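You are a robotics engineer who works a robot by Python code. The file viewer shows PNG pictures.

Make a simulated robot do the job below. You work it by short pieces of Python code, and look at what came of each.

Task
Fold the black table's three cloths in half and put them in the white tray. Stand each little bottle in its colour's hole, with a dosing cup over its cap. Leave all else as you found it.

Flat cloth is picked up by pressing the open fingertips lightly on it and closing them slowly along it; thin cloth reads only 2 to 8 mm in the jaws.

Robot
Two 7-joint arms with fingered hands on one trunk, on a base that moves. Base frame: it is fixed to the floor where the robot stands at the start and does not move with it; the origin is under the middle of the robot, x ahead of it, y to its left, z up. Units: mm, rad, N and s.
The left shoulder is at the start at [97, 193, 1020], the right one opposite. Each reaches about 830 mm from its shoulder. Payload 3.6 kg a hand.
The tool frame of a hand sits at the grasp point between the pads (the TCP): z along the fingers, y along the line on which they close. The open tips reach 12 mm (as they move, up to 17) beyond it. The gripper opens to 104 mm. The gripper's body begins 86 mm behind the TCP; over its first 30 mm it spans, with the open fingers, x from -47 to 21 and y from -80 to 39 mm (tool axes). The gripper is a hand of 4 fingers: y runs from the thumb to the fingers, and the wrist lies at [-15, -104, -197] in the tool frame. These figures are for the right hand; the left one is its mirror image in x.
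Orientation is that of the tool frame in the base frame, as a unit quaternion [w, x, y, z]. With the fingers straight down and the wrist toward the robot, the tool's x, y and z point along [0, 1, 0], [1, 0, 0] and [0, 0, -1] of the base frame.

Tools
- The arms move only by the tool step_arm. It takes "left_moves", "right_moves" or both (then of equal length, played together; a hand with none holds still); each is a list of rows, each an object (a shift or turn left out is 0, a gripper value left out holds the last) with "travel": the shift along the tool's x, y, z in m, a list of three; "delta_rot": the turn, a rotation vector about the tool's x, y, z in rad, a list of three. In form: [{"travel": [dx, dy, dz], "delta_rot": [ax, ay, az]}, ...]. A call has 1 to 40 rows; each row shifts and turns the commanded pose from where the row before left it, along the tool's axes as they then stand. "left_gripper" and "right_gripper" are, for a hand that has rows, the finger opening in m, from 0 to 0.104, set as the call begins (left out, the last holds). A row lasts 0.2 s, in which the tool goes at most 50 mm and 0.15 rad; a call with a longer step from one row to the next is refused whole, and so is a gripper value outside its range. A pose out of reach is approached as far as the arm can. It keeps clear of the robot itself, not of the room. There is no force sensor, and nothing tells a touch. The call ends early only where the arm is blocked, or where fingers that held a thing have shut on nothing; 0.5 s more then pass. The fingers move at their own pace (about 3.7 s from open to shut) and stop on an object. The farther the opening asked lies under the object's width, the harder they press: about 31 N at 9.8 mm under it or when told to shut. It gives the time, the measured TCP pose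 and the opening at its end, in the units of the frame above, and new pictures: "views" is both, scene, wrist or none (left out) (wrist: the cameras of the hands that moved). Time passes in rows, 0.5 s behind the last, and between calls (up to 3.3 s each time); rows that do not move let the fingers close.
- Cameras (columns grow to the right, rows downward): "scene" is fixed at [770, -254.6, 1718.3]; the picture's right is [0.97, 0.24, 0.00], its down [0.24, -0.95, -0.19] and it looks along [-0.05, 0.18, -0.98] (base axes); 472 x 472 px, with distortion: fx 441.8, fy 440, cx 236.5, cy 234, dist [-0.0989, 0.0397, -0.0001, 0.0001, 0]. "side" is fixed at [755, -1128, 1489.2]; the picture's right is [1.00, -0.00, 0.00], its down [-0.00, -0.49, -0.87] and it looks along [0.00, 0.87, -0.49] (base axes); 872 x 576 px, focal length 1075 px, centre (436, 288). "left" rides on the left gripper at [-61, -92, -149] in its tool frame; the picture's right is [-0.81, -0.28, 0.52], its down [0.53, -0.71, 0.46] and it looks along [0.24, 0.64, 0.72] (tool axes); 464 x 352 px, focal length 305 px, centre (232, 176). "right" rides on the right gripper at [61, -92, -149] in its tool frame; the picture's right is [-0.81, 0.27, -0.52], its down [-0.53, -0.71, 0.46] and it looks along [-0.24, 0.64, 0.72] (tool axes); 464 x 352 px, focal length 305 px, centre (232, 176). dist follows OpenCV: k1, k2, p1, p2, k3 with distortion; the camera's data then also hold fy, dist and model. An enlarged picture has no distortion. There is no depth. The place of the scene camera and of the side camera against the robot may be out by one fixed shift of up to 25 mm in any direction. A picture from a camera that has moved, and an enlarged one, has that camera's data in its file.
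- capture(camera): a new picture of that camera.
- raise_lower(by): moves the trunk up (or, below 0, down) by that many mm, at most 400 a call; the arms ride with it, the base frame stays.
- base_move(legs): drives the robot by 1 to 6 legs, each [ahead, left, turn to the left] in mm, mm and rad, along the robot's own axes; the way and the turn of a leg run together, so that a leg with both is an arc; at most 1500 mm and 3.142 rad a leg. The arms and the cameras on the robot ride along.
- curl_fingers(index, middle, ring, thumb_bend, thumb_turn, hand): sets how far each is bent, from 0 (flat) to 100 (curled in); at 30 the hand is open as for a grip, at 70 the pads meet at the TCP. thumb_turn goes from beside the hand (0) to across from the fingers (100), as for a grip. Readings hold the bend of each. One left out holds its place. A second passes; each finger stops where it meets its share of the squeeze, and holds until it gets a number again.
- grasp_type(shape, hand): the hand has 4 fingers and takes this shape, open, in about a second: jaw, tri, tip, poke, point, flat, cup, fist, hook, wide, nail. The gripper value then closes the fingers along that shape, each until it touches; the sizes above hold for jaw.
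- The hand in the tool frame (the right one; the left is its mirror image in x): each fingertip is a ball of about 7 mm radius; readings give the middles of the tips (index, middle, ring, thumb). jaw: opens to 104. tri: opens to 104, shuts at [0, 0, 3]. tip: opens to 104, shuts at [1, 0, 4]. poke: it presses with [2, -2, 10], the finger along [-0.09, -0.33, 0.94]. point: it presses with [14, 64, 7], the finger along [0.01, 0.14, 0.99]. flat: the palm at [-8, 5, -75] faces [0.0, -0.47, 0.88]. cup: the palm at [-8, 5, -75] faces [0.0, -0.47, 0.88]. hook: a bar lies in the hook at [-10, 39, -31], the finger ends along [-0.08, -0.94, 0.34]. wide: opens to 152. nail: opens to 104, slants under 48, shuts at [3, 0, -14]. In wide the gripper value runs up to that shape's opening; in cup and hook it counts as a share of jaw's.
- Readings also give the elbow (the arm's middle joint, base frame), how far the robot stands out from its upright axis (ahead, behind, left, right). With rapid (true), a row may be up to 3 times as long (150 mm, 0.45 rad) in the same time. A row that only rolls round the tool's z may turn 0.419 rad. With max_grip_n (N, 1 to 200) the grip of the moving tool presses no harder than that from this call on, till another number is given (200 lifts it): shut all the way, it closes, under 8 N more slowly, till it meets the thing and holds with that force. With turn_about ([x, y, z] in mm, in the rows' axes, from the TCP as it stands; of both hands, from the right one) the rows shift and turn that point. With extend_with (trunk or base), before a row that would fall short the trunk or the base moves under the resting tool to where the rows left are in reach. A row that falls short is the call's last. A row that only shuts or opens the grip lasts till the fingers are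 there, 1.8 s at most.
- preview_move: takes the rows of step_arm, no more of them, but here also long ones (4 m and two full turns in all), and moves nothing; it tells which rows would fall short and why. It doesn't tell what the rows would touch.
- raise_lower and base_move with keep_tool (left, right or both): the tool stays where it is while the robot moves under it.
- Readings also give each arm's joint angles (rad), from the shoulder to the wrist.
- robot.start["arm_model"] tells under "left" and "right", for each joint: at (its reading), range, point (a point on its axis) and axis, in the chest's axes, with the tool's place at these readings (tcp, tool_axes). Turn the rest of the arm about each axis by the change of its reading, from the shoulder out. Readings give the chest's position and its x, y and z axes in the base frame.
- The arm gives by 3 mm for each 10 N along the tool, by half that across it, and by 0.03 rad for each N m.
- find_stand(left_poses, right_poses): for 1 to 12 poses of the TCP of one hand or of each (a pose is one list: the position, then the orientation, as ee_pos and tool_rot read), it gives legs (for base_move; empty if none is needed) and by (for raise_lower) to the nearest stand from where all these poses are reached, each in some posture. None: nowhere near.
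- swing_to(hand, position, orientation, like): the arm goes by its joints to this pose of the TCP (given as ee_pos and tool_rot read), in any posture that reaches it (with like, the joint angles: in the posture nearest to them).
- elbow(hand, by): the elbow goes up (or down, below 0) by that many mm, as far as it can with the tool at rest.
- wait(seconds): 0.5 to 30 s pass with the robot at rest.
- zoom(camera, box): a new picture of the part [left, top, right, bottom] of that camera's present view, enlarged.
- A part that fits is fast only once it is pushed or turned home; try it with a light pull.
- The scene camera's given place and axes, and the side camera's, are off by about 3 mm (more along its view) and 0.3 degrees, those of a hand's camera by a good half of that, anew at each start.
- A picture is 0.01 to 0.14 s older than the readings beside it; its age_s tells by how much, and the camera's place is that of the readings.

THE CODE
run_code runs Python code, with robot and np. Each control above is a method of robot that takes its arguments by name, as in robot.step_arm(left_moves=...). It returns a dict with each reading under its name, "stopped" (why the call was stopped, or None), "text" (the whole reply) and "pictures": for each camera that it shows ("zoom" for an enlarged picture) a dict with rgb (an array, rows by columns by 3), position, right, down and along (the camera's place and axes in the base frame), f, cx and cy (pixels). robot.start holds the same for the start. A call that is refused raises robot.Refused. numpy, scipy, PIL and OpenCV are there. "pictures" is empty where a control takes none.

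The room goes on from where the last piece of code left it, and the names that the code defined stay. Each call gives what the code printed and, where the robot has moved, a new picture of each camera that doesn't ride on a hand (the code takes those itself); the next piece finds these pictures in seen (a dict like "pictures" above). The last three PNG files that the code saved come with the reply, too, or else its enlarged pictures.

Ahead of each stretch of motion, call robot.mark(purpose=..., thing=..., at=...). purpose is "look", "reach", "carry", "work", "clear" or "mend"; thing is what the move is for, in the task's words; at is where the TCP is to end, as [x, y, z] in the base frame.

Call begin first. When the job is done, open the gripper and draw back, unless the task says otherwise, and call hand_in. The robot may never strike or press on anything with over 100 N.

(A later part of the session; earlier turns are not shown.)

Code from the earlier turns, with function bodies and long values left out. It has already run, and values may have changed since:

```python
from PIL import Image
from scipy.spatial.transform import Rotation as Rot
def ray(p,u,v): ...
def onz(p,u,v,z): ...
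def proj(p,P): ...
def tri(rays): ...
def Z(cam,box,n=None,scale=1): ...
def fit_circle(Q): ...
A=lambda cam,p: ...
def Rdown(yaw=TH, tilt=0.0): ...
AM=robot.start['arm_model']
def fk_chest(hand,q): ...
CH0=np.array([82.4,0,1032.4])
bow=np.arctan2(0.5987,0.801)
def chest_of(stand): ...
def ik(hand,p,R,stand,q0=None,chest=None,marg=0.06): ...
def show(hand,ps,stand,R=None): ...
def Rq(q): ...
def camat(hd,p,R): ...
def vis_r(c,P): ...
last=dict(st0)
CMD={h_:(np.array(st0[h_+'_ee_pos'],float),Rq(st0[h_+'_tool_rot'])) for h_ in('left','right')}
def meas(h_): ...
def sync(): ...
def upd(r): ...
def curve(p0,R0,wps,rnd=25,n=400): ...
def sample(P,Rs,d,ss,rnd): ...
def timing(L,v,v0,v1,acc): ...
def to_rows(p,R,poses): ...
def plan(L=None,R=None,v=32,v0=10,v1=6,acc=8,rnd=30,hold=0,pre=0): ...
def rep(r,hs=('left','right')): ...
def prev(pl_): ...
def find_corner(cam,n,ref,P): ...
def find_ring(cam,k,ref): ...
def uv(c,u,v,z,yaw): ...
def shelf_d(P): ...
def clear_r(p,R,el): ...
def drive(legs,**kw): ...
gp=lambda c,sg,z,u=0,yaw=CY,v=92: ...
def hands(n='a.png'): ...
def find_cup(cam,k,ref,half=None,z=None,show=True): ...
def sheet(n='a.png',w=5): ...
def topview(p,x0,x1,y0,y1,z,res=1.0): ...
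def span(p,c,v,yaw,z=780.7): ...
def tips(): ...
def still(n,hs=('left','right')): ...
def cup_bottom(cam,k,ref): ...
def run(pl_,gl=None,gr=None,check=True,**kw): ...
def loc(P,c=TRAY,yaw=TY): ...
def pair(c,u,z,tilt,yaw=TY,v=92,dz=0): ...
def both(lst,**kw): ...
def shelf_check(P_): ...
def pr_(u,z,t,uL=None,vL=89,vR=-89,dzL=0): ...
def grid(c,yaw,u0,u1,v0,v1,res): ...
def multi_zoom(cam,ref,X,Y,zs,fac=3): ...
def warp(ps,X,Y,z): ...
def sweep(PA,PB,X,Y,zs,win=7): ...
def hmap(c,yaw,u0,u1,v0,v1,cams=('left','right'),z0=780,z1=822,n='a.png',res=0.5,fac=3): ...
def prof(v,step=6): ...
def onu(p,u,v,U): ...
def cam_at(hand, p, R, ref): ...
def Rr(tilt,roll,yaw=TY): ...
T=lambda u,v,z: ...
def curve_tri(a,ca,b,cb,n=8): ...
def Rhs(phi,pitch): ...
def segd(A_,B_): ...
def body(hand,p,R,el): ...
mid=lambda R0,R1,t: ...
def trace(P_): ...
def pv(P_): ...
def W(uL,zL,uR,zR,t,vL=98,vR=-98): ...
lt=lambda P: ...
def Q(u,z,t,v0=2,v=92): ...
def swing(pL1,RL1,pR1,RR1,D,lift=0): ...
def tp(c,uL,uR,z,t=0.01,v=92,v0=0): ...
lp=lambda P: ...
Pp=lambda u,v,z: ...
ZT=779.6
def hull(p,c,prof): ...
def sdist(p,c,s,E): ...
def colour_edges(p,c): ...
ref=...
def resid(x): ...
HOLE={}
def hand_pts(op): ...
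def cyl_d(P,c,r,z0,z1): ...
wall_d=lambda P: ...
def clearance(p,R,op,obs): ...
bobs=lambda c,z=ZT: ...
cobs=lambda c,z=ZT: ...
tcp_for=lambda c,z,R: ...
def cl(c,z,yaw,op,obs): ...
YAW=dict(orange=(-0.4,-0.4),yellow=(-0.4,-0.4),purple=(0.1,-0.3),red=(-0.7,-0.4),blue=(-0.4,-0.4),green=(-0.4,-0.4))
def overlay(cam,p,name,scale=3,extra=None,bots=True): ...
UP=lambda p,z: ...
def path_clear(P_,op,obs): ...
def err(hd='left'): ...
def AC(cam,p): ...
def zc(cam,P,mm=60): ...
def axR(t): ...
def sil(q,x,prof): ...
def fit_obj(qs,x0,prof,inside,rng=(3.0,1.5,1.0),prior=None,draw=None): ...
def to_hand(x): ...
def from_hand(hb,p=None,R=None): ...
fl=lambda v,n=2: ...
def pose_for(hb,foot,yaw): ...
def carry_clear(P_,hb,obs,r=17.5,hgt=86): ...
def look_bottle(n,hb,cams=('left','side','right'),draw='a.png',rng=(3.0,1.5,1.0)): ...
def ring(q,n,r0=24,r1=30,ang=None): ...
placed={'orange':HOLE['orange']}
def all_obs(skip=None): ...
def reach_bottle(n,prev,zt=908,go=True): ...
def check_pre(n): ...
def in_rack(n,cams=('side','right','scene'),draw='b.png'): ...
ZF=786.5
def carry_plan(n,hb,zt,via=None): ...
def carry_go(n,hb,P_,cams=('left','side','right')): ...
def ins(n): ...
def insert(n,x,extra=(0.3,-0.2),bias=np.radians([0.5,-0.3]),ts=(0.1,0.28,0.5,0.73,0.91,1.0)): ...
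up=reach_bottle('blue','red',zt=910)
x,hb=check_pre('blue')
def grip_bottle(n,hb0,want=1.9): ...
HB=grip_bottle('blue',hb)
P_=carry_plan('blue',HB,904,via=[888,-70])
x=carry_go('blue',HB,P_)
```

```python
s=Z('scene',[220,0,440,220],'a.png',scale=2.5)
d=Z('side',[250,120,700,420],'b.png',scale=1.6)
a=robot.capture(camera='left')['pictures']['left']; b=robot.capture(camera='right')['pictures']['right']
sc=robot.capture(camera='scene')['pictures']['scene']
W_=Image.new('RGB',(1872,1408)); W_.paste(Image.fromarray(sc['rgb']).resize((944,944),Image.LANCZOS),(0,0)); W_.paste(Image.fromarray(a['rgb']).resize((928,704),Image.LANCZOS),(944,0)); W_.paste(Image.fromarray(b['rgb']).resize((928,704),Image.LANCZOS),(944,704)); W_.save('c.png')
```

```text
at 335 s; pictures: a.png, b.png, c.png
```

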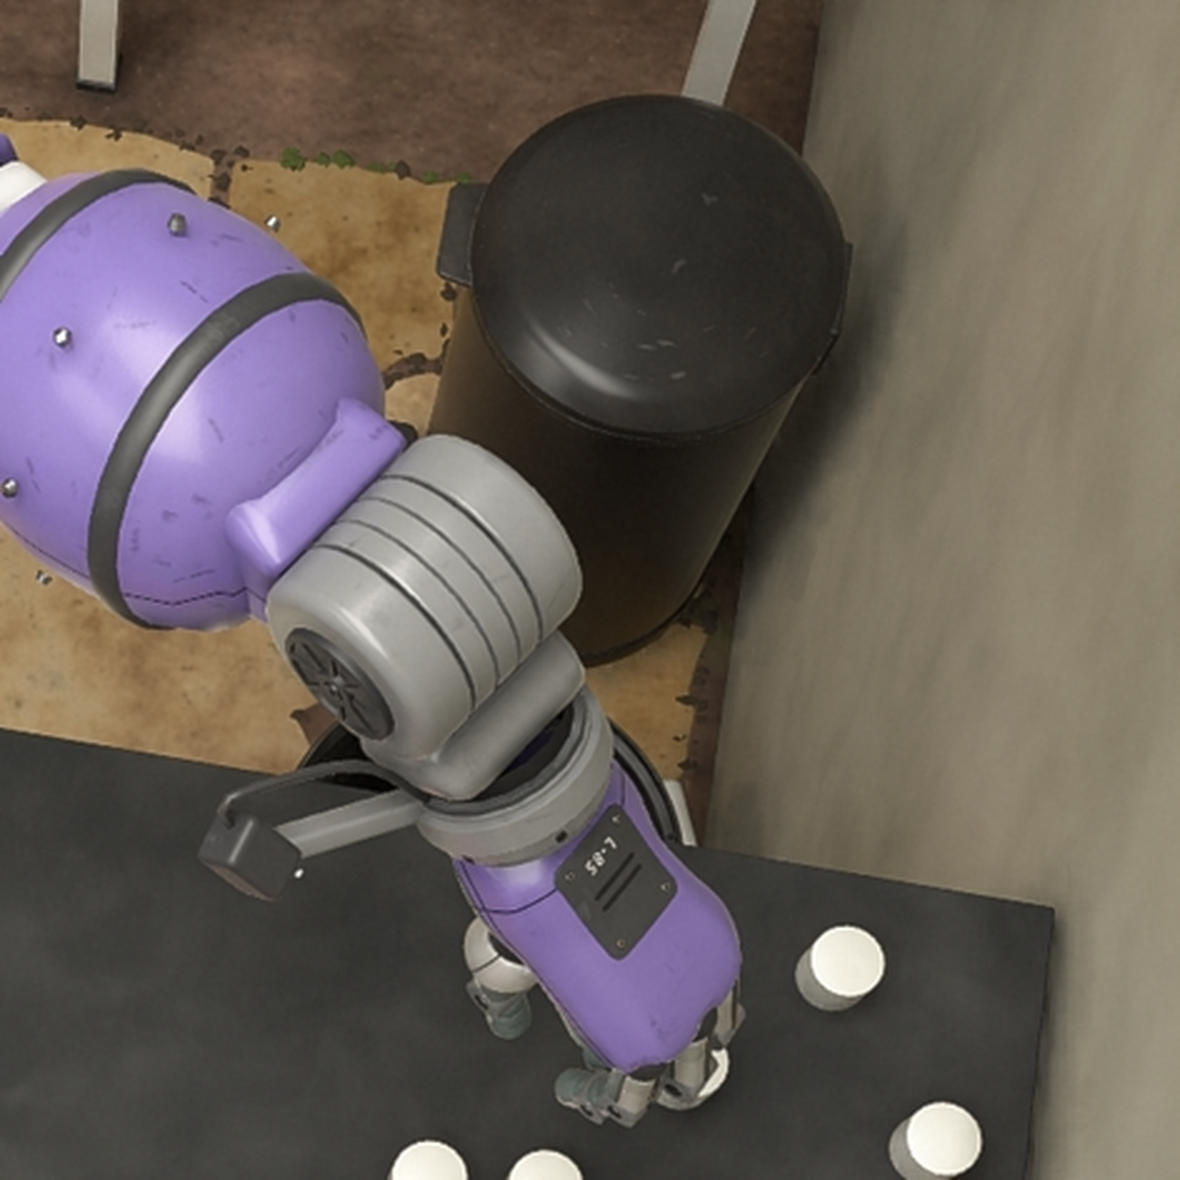

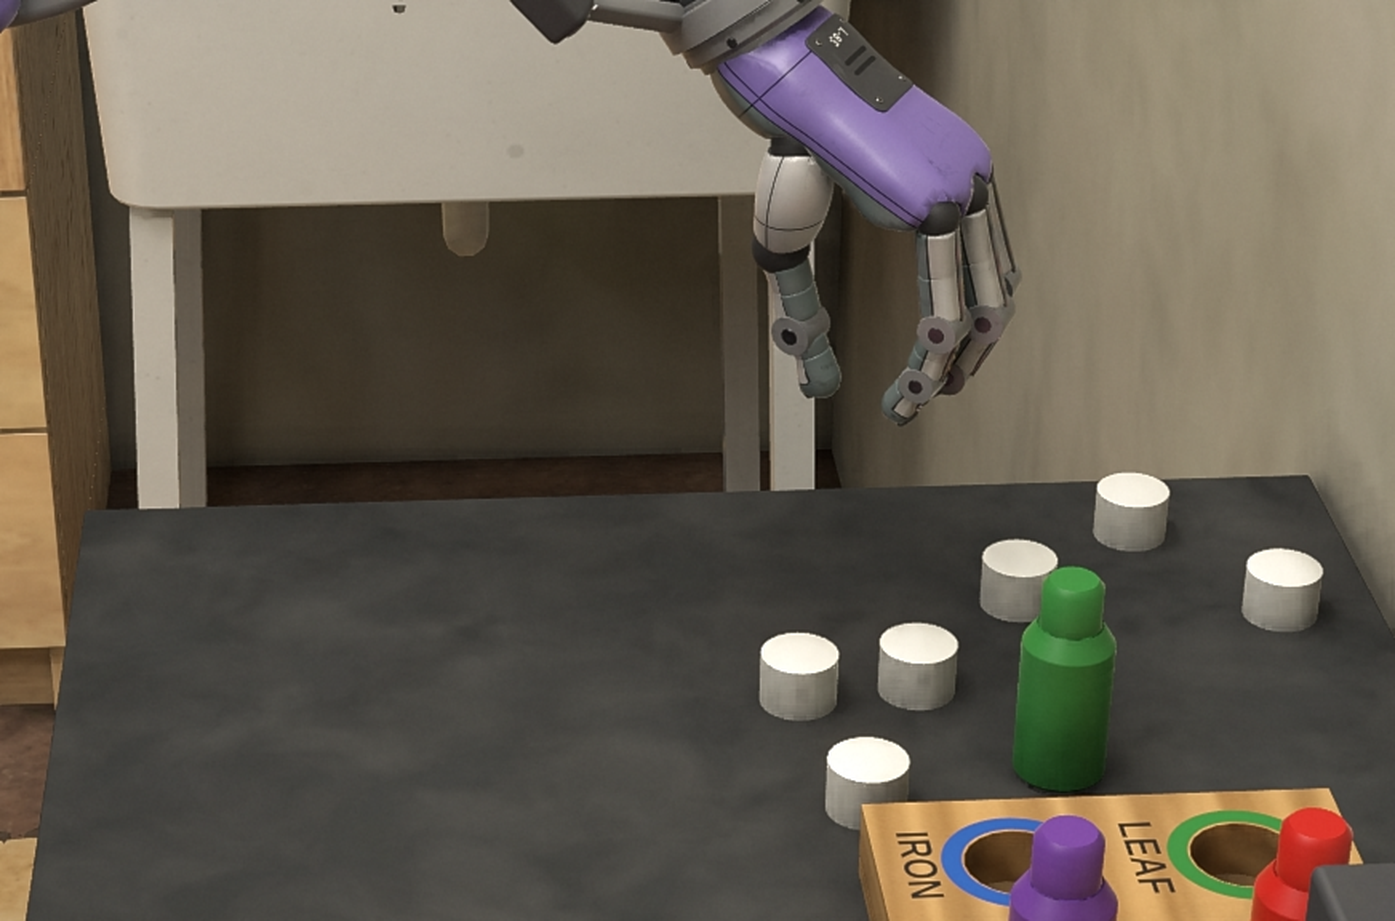

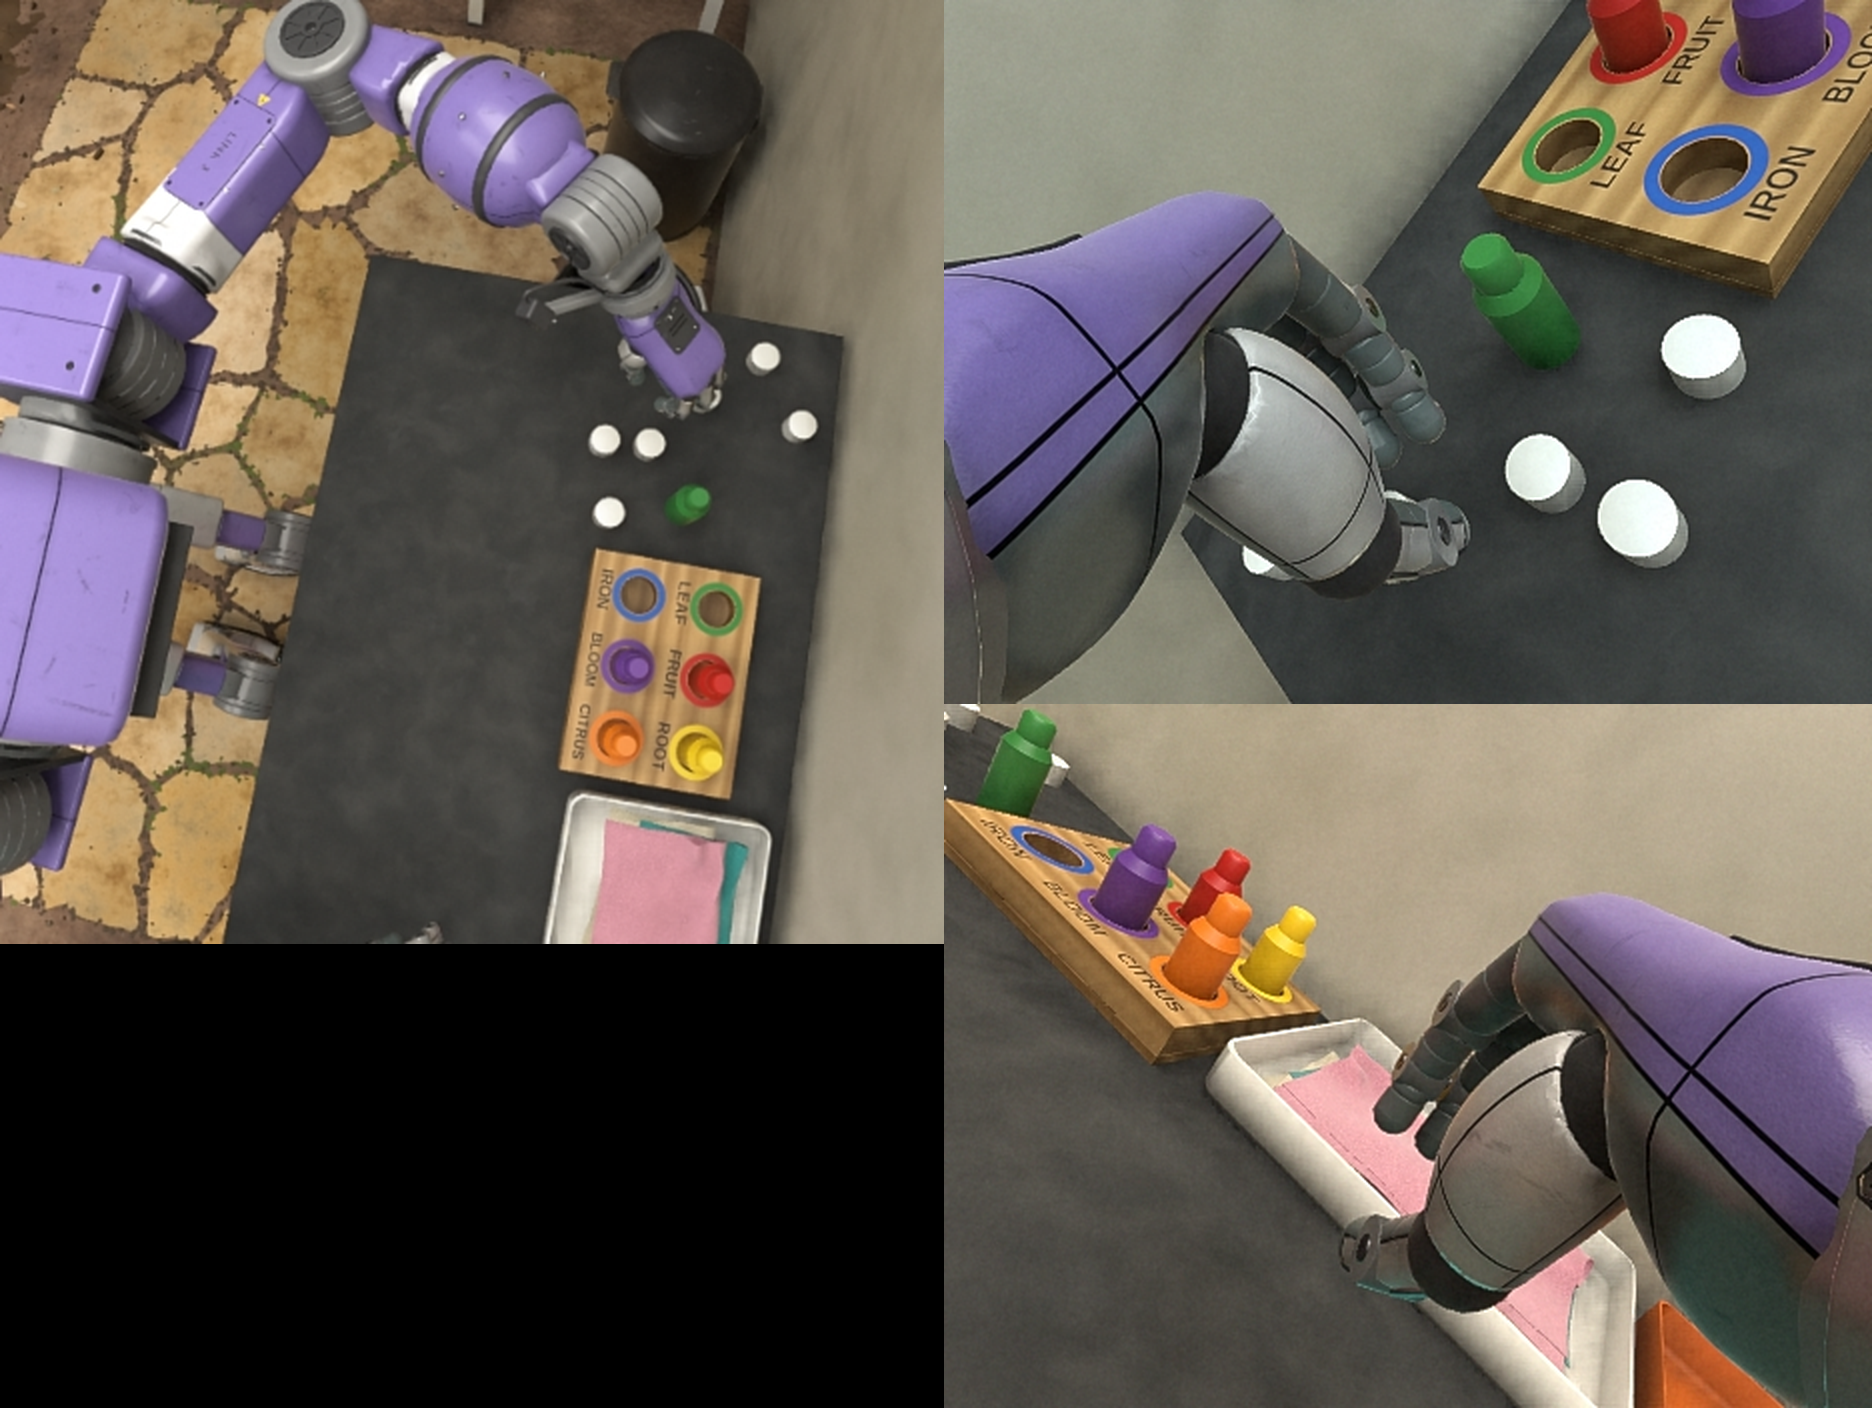

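```python
qs_=AC('scene',ref['scene'])
for z_ in (200,250,300,350):
    Q=np.array([onz(qs_,u/2,v/2,z_) for u,v in [(554,282),(575,261),(600,250),(628,246),(660,252),(685,272),(700,300)]]); xx,res=fit_circle(Q); print('bucket rim at z',z_,fl(xx,0),round(res,1))
print('bin foot',[fl(onz(qs_,u/2,v/2,0),0) for u,v in [(597,190),(650,239),(712,205)]])
for z_ in (400,450,500,600): print('bin top',z_,[fl(onz(qs_,u/2,v/2,z_),0) for u,v in [(620,90),(690,153),(761,100),(692,31)]])
print('table edge',[fl(onz(qs_,u/2,v/2,ZT),0) for u,v in [(371,256),(843,337)]])
print('sink legs',[fl(onz(qs_,u/2,v/2,0),0) for u,v in [(476,24)]])
qa=A('left',a)
G=np.array([[x_,y_,0] for x_ in np.arange(600,1090,40) for y_ in np.arange(0,560,40)],float)
def vis(q,G):
    uv=proj(q,G); fr=((G-q['position'])@q['along'])>0
    ok=fr&(uv[:,0]>4)&(uv[:,0]<460)&(uv[:,1]>4)&(uv[:,1]<348)&~((uv[:,0]<268)&(uv[:,1]>92+np.maximum(uv[:,0]-160,0)*0.9))
    o=q['position']; t=(ZT-o[2])/(G[:,2]-o[2]); X=o+(G-o)*t[:,None]
    return ok&~((X[:,0]>560+(133-X[:,1])*0.057)&(X[:,1]<133+(X[:,0]-560)*0.057))
res=[]; q0=np.array(last['left_joint angles']); st=np.array(last['robot x, y, heading'])
for yw in (0,-0.3,-0.6,-0.9):
  for tl in (-0.2,-0.4,-0.6):
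    for x_ in (780,840,900):
      for y_ in (260,320,380):
        p=np.array([x_,y_,920.]);R=Rdown(yw,tl); q=cam_at('left',p,R,qa); v=vis(q,G)
        if v.mean()>0.6:
            qq,e,el=ik('left',p,R,st,q0)
            if e<2: res.append((round(v.mean(),2),yw,tl,x_,y_,fl(q['position'],0),fl(qq,1)))
res.sort(key=lambda r:-r[0])
for r_ in res[:14]: print(r_)
```

```text
bucket rim at z 200 [900.0, 354.0, 137.0] 0.8
bucket rim at z 250 [896.0, 334.0, 132.0] 0.7
bucket rim at z 300 [893.0, 301.0, 136.0] 1.8
bucket rim at z 350 [888.0, 295.0, 122.0] 0.4
bin foot [[802.0, 693.0, 0.0], [931.0, 609.0, 0.0], [1044.0, 716.0, 0.0]]
bin top 400 [[797.0, 660.0, 400.0], [931.0, 573.0, 400.0], [1029.0, 699.0, 400.0], [894.0, 803.0, 400.0]]
bin top 450 [[796.0, 626.0, 450.0], [925.0, 541.0, 450.0], [1019.0, 662.0, 450.0], [890.0, 762.0, 450.0]]
bin top 500 [[796.0, 591.0, 500.0], [919.0, 509.0, 500.0], [1010.0, 626.0, 500.0], [885.0, 722.0, 500.0]]
bin top 600 [[794.0, 521.0, 600.0], [907.0, 446.0, 600.0], [991.0, 553.0, 600.0], [876.0, 641.0, 600.0]]
table edge [[562.0, 125.0, 780.0], [1092.0, 152.0, 780.0]]
sink legs [[460.0, 1032.0, 0.0]]
(np.float64(0.95), 0, -0.4, 780, 320, [754.0, 260.0, 1093.0], [2.5, 1.3, -1.5, 0.9, 1.5, -1.7, -0.4])
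(np.float64(0.95), 0, -0.4, 840, 320, [814.0, 260.0, 1093.0], [2.5, 1.0, -1.6, 0.3, 1.5, -1.6, -0.6])
(np.float64(0.95), -0.9, -0.2, 780, 320, [696.0, 329.0, 1084.0], [2.5, 1.2, -1.4, 0.6, 1.7, -1.8, -1.5])
(np.float64(0.94), -0.9, -0.4, 840, 260, [777.0, 243.0, 1093.0], [2.5, 1.1, -1.5, 0.8, 1.7, -1.8, -1.2])
(np.float64(0.93), 0, -0.6, 780, 320, [789.0, 260.0, 1095.0], [2.5, 1.1, -1.6, 0.6, 1.5, -1.8, -0.5])
(np.float64(0.93), -0.6, -0.2, 780, 320, [697.0, 304.0, 1084.0], [2.5, 1.3, -1.4, 0.8, 1.7, -1.7, -1.1])
(np.float64(0.93), -0.6, -0.4, 840, 260, [785.0, 225.0, 1093.0], [2.5, 1.1, -1.5, 0.8, 1.6, -1.7, -0.9])
(np.float64(0.92), -0.3, -0.4, 780, 320, [738.0, 270.0, 1093.0], [2.5, 1.3, -1.5, 0.8, 1.6, -1.7, -0.7])
(np.float64(0.9), -0.3, -0.2, 780, 320, [706.0, 280.0, 1084.0], [2.4, 1.4, -1.4, 1.0, 1.7, -1.6, -0.7])
(np.float64(0.9), -0.3, -0.4, 840, 260, [798.0, 210.0, 1093.0], [2.5, 1.2, -1.5, 0.9, 1.6, -1.7, -0.6])
(np.float64(0.9), -0.6, -0.4, 780, 320, [725.0, 285.0, 1093.0], [2.5, 1.2, -1.5, 0.8, 1.6, -1.8, -1.0])
(np.float64(0.89), 0, -0.2, 780, 320, [721.0, 260.0, 1084.0], [2.4, 1.5, -1.4, 1.1, 1.6, -1.5, -0.4])
(np.float64(0.88), -0.3, -0.6, 780, 320, [771.0, 260.0, 1095.0], [2.5, 1.1, -1.6, 0.6, 1.5, -1.8, -0.8])
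(np.float64(0.88), -0.9, -0.2, 780, 260, [696.0, 269.0, 1084.0], [2.4, 1.4, -1.4, 1.1, 1.8, -1.7, -1.1])
at 335 s; pictures: none, as the robot has not moved
```

```python
p=np.array([795,290,910.]);R=Rdown(-0.45,-0.3)
q=cam_at('left',p,R,qa); print(vis(q,G).mean(),q['position'],proj(q,np.array([895,330,10.])))
P_=plan(L=[(p,R)],v=40,v0=10,v1=6,acc=8); print(len(P_['left']),pv(P_))
robot.mark(purpose='mend',thing='blue little bottle (find it after it fell)',at=p.tolist())
r=run(P_)
a=robot.capture(camera='left')['pictures']['left']; Image.fromarray(a['rgb']).resize((1392,1056),Image.LANCZOS).save('a.png'); qa=A('left',a)
```

```text
0.9340659340659341 [ 730.4  254.4 1079.6] [315.2 241.9]
11 every row is in reach
t 337.7 stopped None
  left [794.9 289.7 909.6] err [-0.1 -0.3 -0.4] rot [-1.  3. -3.] open 20.2 el [519.0, 195.0, 1045.0]
at 338 s; pictures: scene, side, a.png
```

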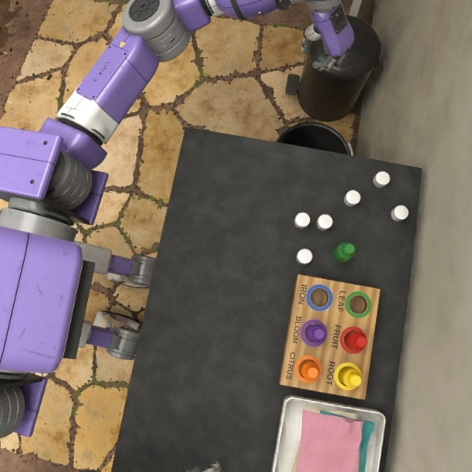

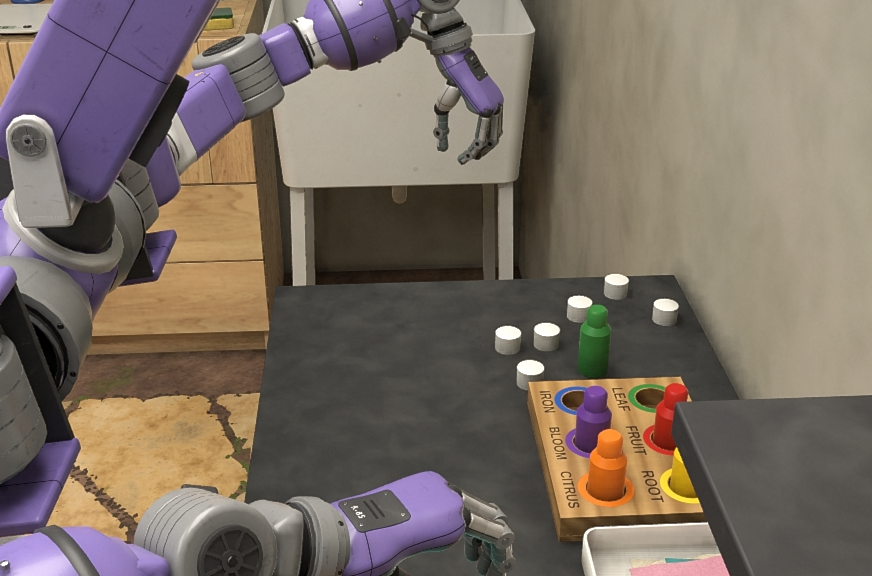

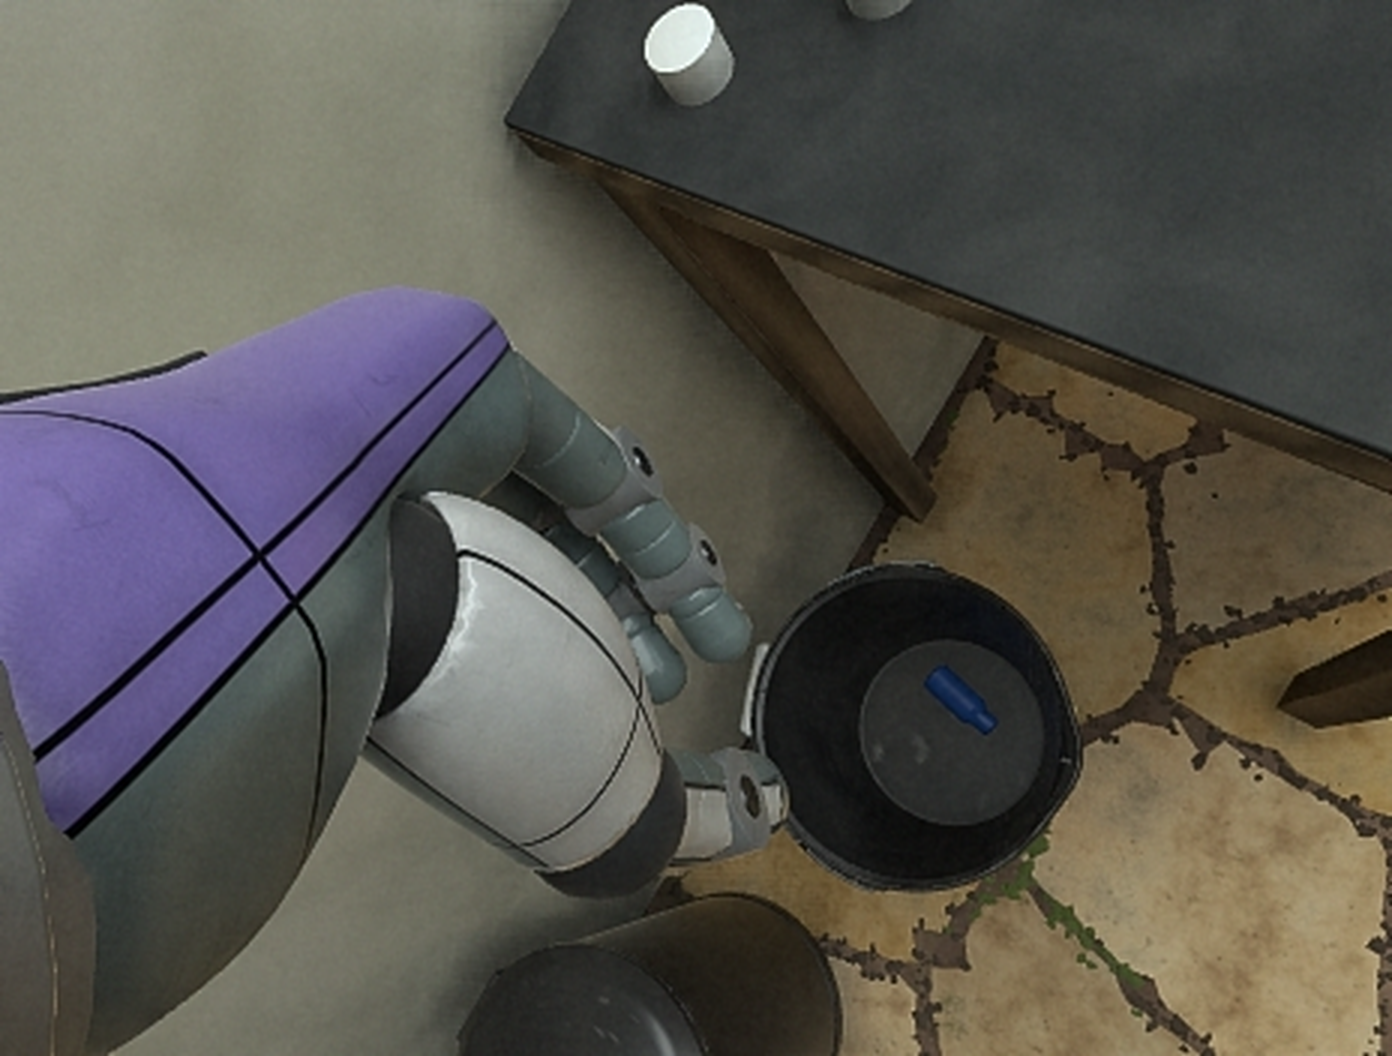

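```python
zb=robot.zoom(camera='left',box=[226,180,386,301])['pictures']['zoom']; qz=A('left',zb)
def gam(rgb,g=0.55): return (255*(rgb/255.)**g).astype(np.uint8)
Image.fromarray(gam(zb['rgb'])).resize((1392,1056),Image.LANCZOS).save('a.png')
zb2=robot.zoom(camera='left',box=[280,208,358,267])['pictures']['zoom']; qz2=A('left',zb2)
Image.fromarray(gam(zb2['rgb'])).resize((1392,1056),Image.LANCZOS).save('b.png')
zs=robot.zoom(camera='scene',box=[270,100,370,200])['pictures']['zoom']; qzs=AC('scene',zs)
Image.fromarray(gam(zs['rgb'])).resize((1416,1416),Image.LANCZOS).crop((0,200,1416,1000)).save('c.png')
LOOK1=dict(full=qa,z=qz,z2=qz2,s=qzs)
print(last['text'][-600:]); print({k:(v if k not in('left','right') else '...') for k,v in robot.start['arm_model'].items()}); print(AM['left'])
```

```text
pening: 28.5
right_shape: jaw
right_bend: [59.0, 59.0, 60.0, 59.0, 100.0]
right_fingertips: [[5.8, 21.5, 4.2], [-11.0, 20.7, 4.6], [-27.4, 21.2, 0.3], [-0.2, -22.0, 2.6]]
right_joint angles: [2.349, 1.777, -1.698, 2.499, -1.991, 0.496, -2.69]
right_elbow: [392.0, -800.0, 1015.0]
left joints allow a turn about the tool's z of: [0.349, -2.793]
trunk travel left (down, up): [-249.0, 288.0]
robot x, y, heading: [327.9, -294.8, 0.005]
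stands out: [540.0, 290.0, 670.0, 570.0]
chest position: [408.0, -295.6, 1035.7]
chest axes: [[0.8018, 0.004, -0.5975], [-0.0049, 1.0, 0.0], [0.5975, 0.0029, 0.8018]]
{'left': '...', 'right': '...'}
{'at': [1.93784, 0.92852, -0.96744, 2.17835, 1.04877, -1.69419, 1.05488], 'range': [[-1.15192, 2.96706], [-0.40143, 2.56563], [-2.56563, 2.56563], [0.03491, 2.51327], [-2.86234, 2.86234], [-2.00713, 2.00713], [-3.00197, 3.00197]], 'point': [[20.0, 124.6, 0.0], [20.0, 192.6, 0.0], [72.3, 267.6, 20.1], [206.4, 428.1, 89.4], [228.4, 359.6, 154.0], [232.2, 190.7, 253.1], [285.0, 190.7, 237.8]], 'axis': [[0.0, -1.0, 0.0], [-0.3588, 0.0, 0.9334], [-0.5591, -0.8008, -0.2149], [0.7196, -0.3399, -0.6056], [-0.019, 0.8621, -0.5064], [-0.2429, -0.4953, -0.8341], [-0.9601, 0.0002, 0.2795]], 'slides': [False, False, False, False, False, False, False], 'tcp': [433.9, 175.6, 157.7], 'tool_axes': [[-0.0004, 1.0, -0.0022], [0.8011, 0.0017, 0.5986], [0.5986, -0.0015, -0.8011]]}
at 338 s; pictures: a.png, b.png, c.png
```

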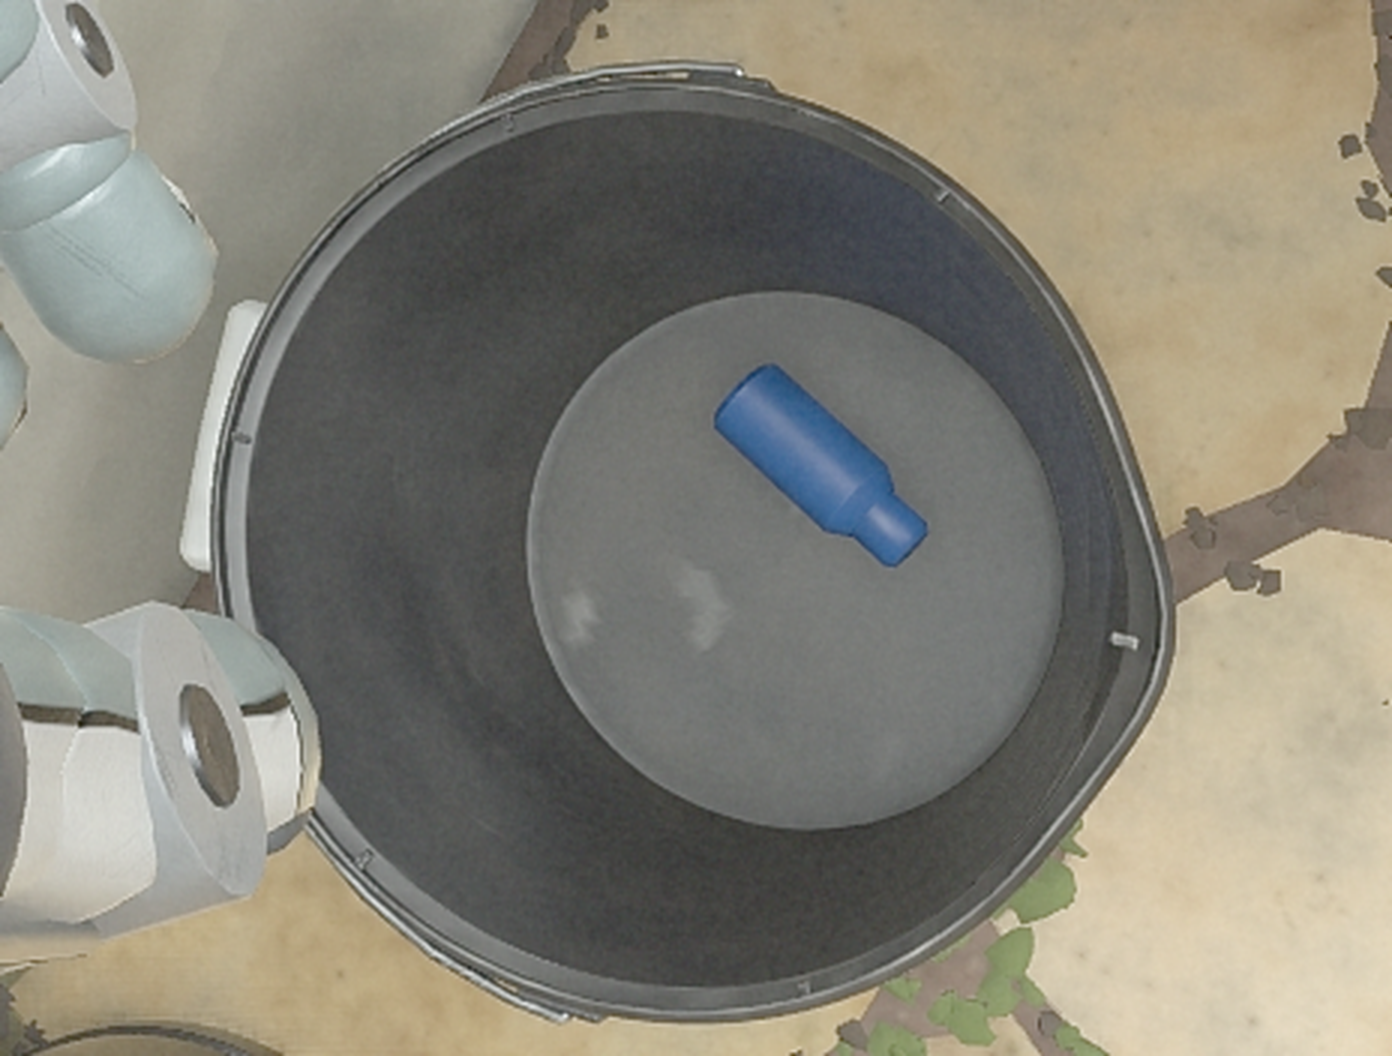

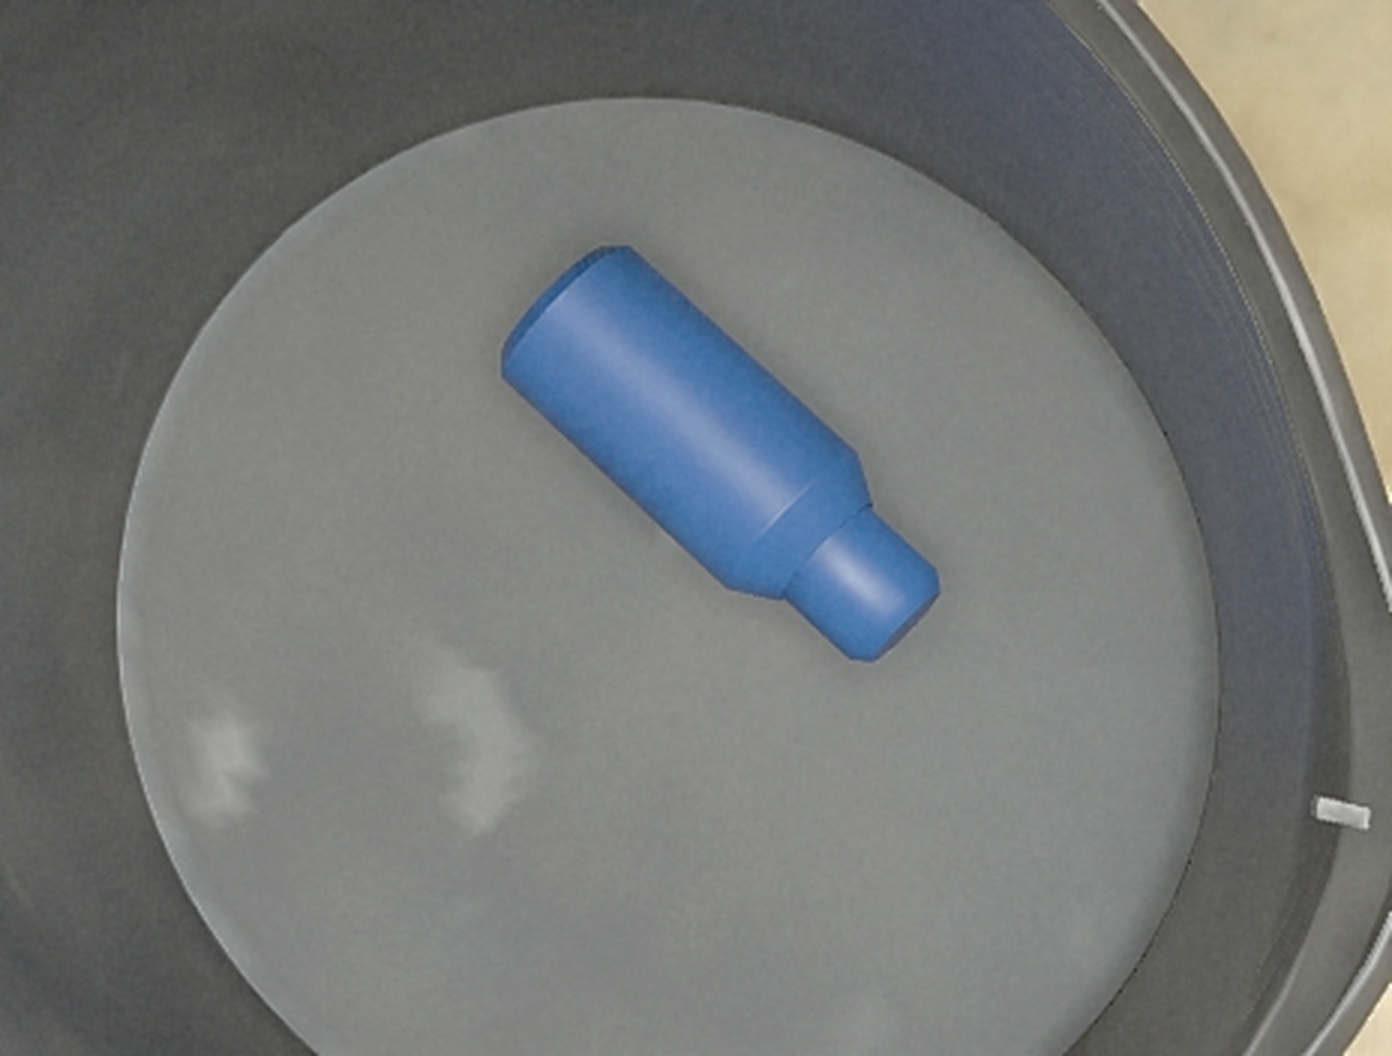

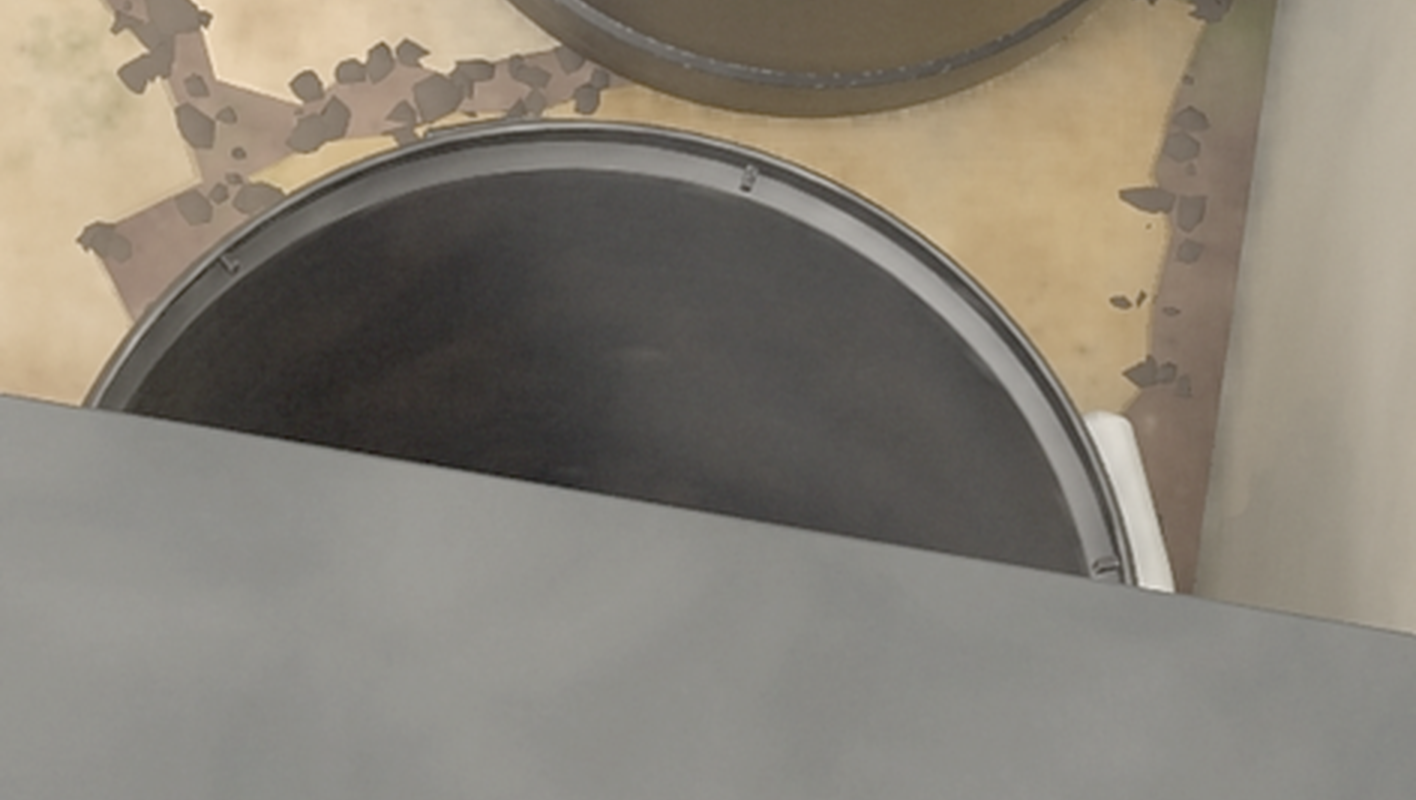

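```python
h3=lambda u,v:((u+.5)/3-.5,(v+.5)/3-.5)
for a_,b_ in [((241,438),(1103,768)),((364,859),(749,378)),((805,990),(228,463))]:
    P,e=tri([ray(qz,*h3(*a_)),ray(qzs,*h3(*b_))]); print(fl(P,1),e)
ZR=P[2]
for z_ in (265,270,275):
    Q=np.array([onz(qz,*h3(*uv),z_) for uv in [(248,500),(300,310),(450,165),(660,110),(880,165),(700,985),(500,945),(370,840),(900,945)]]); print('inner rim',z_,fl(fit_circle(Q)[0],1))
Q=np.array([onz(qz,*h3(*uv),272) for uv in [(212,550),(260,315),(430,135),(900,145),(1060,305),(700,1022),(450,955),(950,945)]]); print('outer rim',fl(fit_circle(Q)[0],1))
for z_ in (0,5,10,20):
    Q=np.array([onz(qz2,*h3(*uv),z_) for uv in [(117,610),(200,335),(400,148),(630,98),(880,155),(1100,335),(1220,640),(1150,925),(210,935)]]); print('bottom',z_,fl(fit_circle(Q)[0],1))
for z_ in (15,20,25,30,40):
    f_=onz(qz2,*h3(555,301),z_); t_=onz(qz2,*h3(907,630),z_); print('bottle',z_,fl(f_,1),fl(t_,1),round(np.linalg.norm(f_-t_),1))
print('legs',fl(onz(qa,*h3(920,520),0),0),fl(onz(qa,*h3(935,497),0),0),fl(onz(qa,*h3(1282,707),0),0),fl(onz(qa,*h3(1300,677),0),0),fl(onz(qa,*h3(1328,727),0),0),'corner',fl(onz(qa,*h3(507,122),ZT),0),fl(onz(qa,*h3(1390,452),ZT),0))
print(robot.start['text'][:3000])
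```

```text
[1012.3, 385.5, 257.0] [0.5, 0.5]
[904.2, 465.0, 261.1] [1.0, 1.0]
[781.2, 411.3, 262.9] [0.5, 0.5]
inner rim 265 [886.6, 330.4, 128.5]
inner rim 270 [884.3, 330.6, 128.6]
inner rim 275 [883.3, 330.1, 127.8]
outer rim [887.9, 331.6, 137.4]
bottom 0 [889.8, 333.3, 102.0]
bottom 5 [890.1, 332.3, 100.8]
bottom 10 [888.3, 332.5, 101.0]
bottom 20 [886.8, 331.8, 100.1]
bottle 15 [935.7, 289.4, 15.0] [850.7, 303.1, 15.0] 86.1
bottle 20 [934.7, 289.3, 20.0] [850.1, 302.9, 20.0] 85.7
bottle 25 [933.7, 289.1, 25.0] [849.6, 302.7, 25.0] 85.3
bottle 30 [932.8, 288.9, 30.0] [849.0, 302.4, 30.0] 84.9
bottle 40 [930.9, 288.6, 40.0] [847.9, 302.0, 40.0] 84.1
legs [1052.0, 146.0, 0.0] [1052.0, 113.0, 0.0] [641.0, 123.0, 0.0] [643.0, 88.0, 0.0] [601.0, 117.0, 0.0] corner [1090.0, 162.0, 780.0] [719.0, 142.0, 780.0]
clock: 0.0
left_ee_pos: [522.3, 175.6, 898.2]
left_tool_rot: [0.0, 0.706, 0.708, -0.001]
left_opening: 103.7
left_shape: jaw
left_bend: [30.0, 30.0, 30.0, 30.0, 97.0]
left_fingertips: [[-6.4, 58.8, 2.6], [11.1, 58.5, 4.1], [27.5, 60.0, -0.8], [0.1, -58.9, 1.6]]
left_joint angles: [1.937, 0.929, -0.967, 2.178, 1.049, -1.695, 1.054]
left_elbow: [299.0, 428.0, 980.0]
right_ee_pos: [451.9, -245.5, 995.8]
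right_tool_rot: [-0.001, 0.707, 0.707, -0.001]
right_opening: 103.7
right_shape: jaw
right_bend: [30.0, 30.0, 30.0, 30.0, 97.0]
right_fingertips: [[5.4, 58.1, 2.7], [-11.0, 59.1, 4.3], [-27.9, 59.2, -0.1], [0.0, -59.1, 3.0]]
right_joint angles: [2.344, 1.232, -1.035, 2.25, -1.67, 1.709, -2.176]
right_elbow: [221.0, -479.0, 1052.0]
trunk travel left (down, up): [-248.0, 288.0]
robot x, y, heading: [-1.9, 0.1, 0.002]
stands out: [600.0, 290.0, 500.0, 550.0]
chest position: [80.5, -0.0, 1032.4]
chest axes: [[0.8, 0.0, -0.6], [0.0, 1.0, 0.0], [0.6, 0.0, 0.8]]
at 338 s; pictures: none, as the robot has not moved
```

```python
BK=np.array([889,332.]); BF=np.array([934.7,289.3,20]); BT=np.array([850.1,302.9,20]); BA=(BT-BF)/np.linalg.norm(BT-BF)
def qof(R): q=Rot.from_matrix(R).as_quat(); return [float(q[3]),float(q[0]),float(q[1]),float(q[2])]
gp=BF+BA*40; az=np.arctan2(BA[1],BA[0]); print(gp,az)
for hd in('left','right'):
    for yw in (az-np.pi/2,az-3*np.pi/2):
        for tl in (-0.25,-0.5):
            pose=[*map(float,gp+[0,0,4]),*qof(Rdown(yw,tl))]
            r=robot.find_stand(**{hd+'_poses':[pose]}); print(hd,round(yw,2),tl,r['text'][:300].replace('\n',' | '))
```

```text
[895.2 295.6  20. ] 2.9821998604225257
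left 1.41 -0.25 legs: None | by: None
left 1.41 -0.5 legs: None | by: None
left -1.73 -0.25 legs: None | by: None
left -1.73 -0.5 legs: None | by: None
right 1.41 -0.25 legs: None | by: None
right 1.41 -0.5 legs: None | by: None
right -1.73 -0.25 legs: None | by: None
right -1.73 -0.5 legs: None | by: None
at 338 s; pictures: scene, side
```

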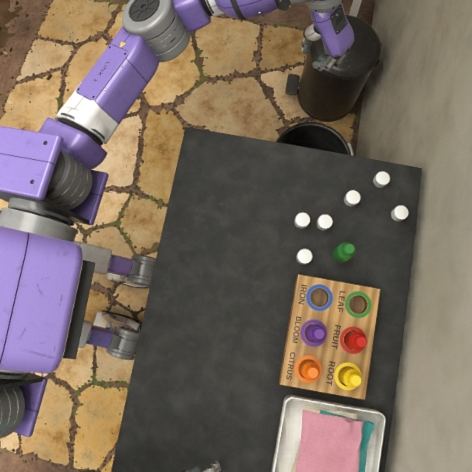

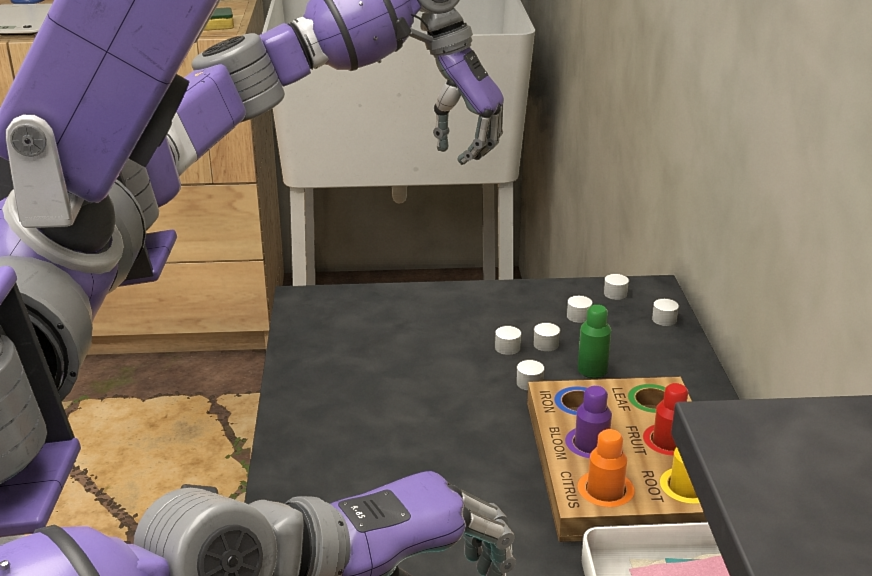

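```python
for hd in('left','right'):
  for yw,tl in [(0,-0.3),(0,0),(1.41,-0.3),(-1.73,-0.3)]:
    for z_ in (24,60,100,150,200,260,320,400):
        pose=[895.,296.,float(z_),*qof(Rdown(yw,tl))]
        r=robot.find_stand(**{hd+'_poses':[pose]})
        if r['legs'] is not None: print(hd,yw,tl,z_,r['text'][:300].replace('\n',' | ')); break
    else: print(hd,yw,tl,'none')
print(CH0,bow)
```

```text
left 0 -0.3 60 legs: [[150.0, 675.0, 0.0], [0.0, 0.0, -1.047]] | by: -200.0
left 0 0 60 legs: [[150.0, 675.0, 0.0], [0.0, 0.0, -1.047]] | by: -200.0
left 1.41 -0.3 60 legs: [[150.0, 675.0, 0.0], [0.0, 0.0, -1.047]] | by: -200.0
left -1.73 -0.3 60 legs: [[150.0, 675.0, 0.0], [0.0, 0.0, -1.047]] | by: -200.0
right 0 -0.3 60 legs: [[150.0, 675.0, 0.0], [0.0, 0.0, 0.524]] | by: -200.0
right 0 0 60 legs: [[150.0, 675.0, 0.0], [0.0, 0.0, 0.262]] | by: -200.0
right 1.41 -0.3 60 legs: [[150.0, 675.0, 0.0], [0.0, 0.0, 0.524]] | by: -200.0
right -1.73 -0.3 60 legs: [[150.0, 675.0, 0.0], [0.0, 0.0, 0.524]] | by: -200.0
[  82.4    0.  1032.4] 0.6418611430628525
at 338 s; pictures: scene, side
```

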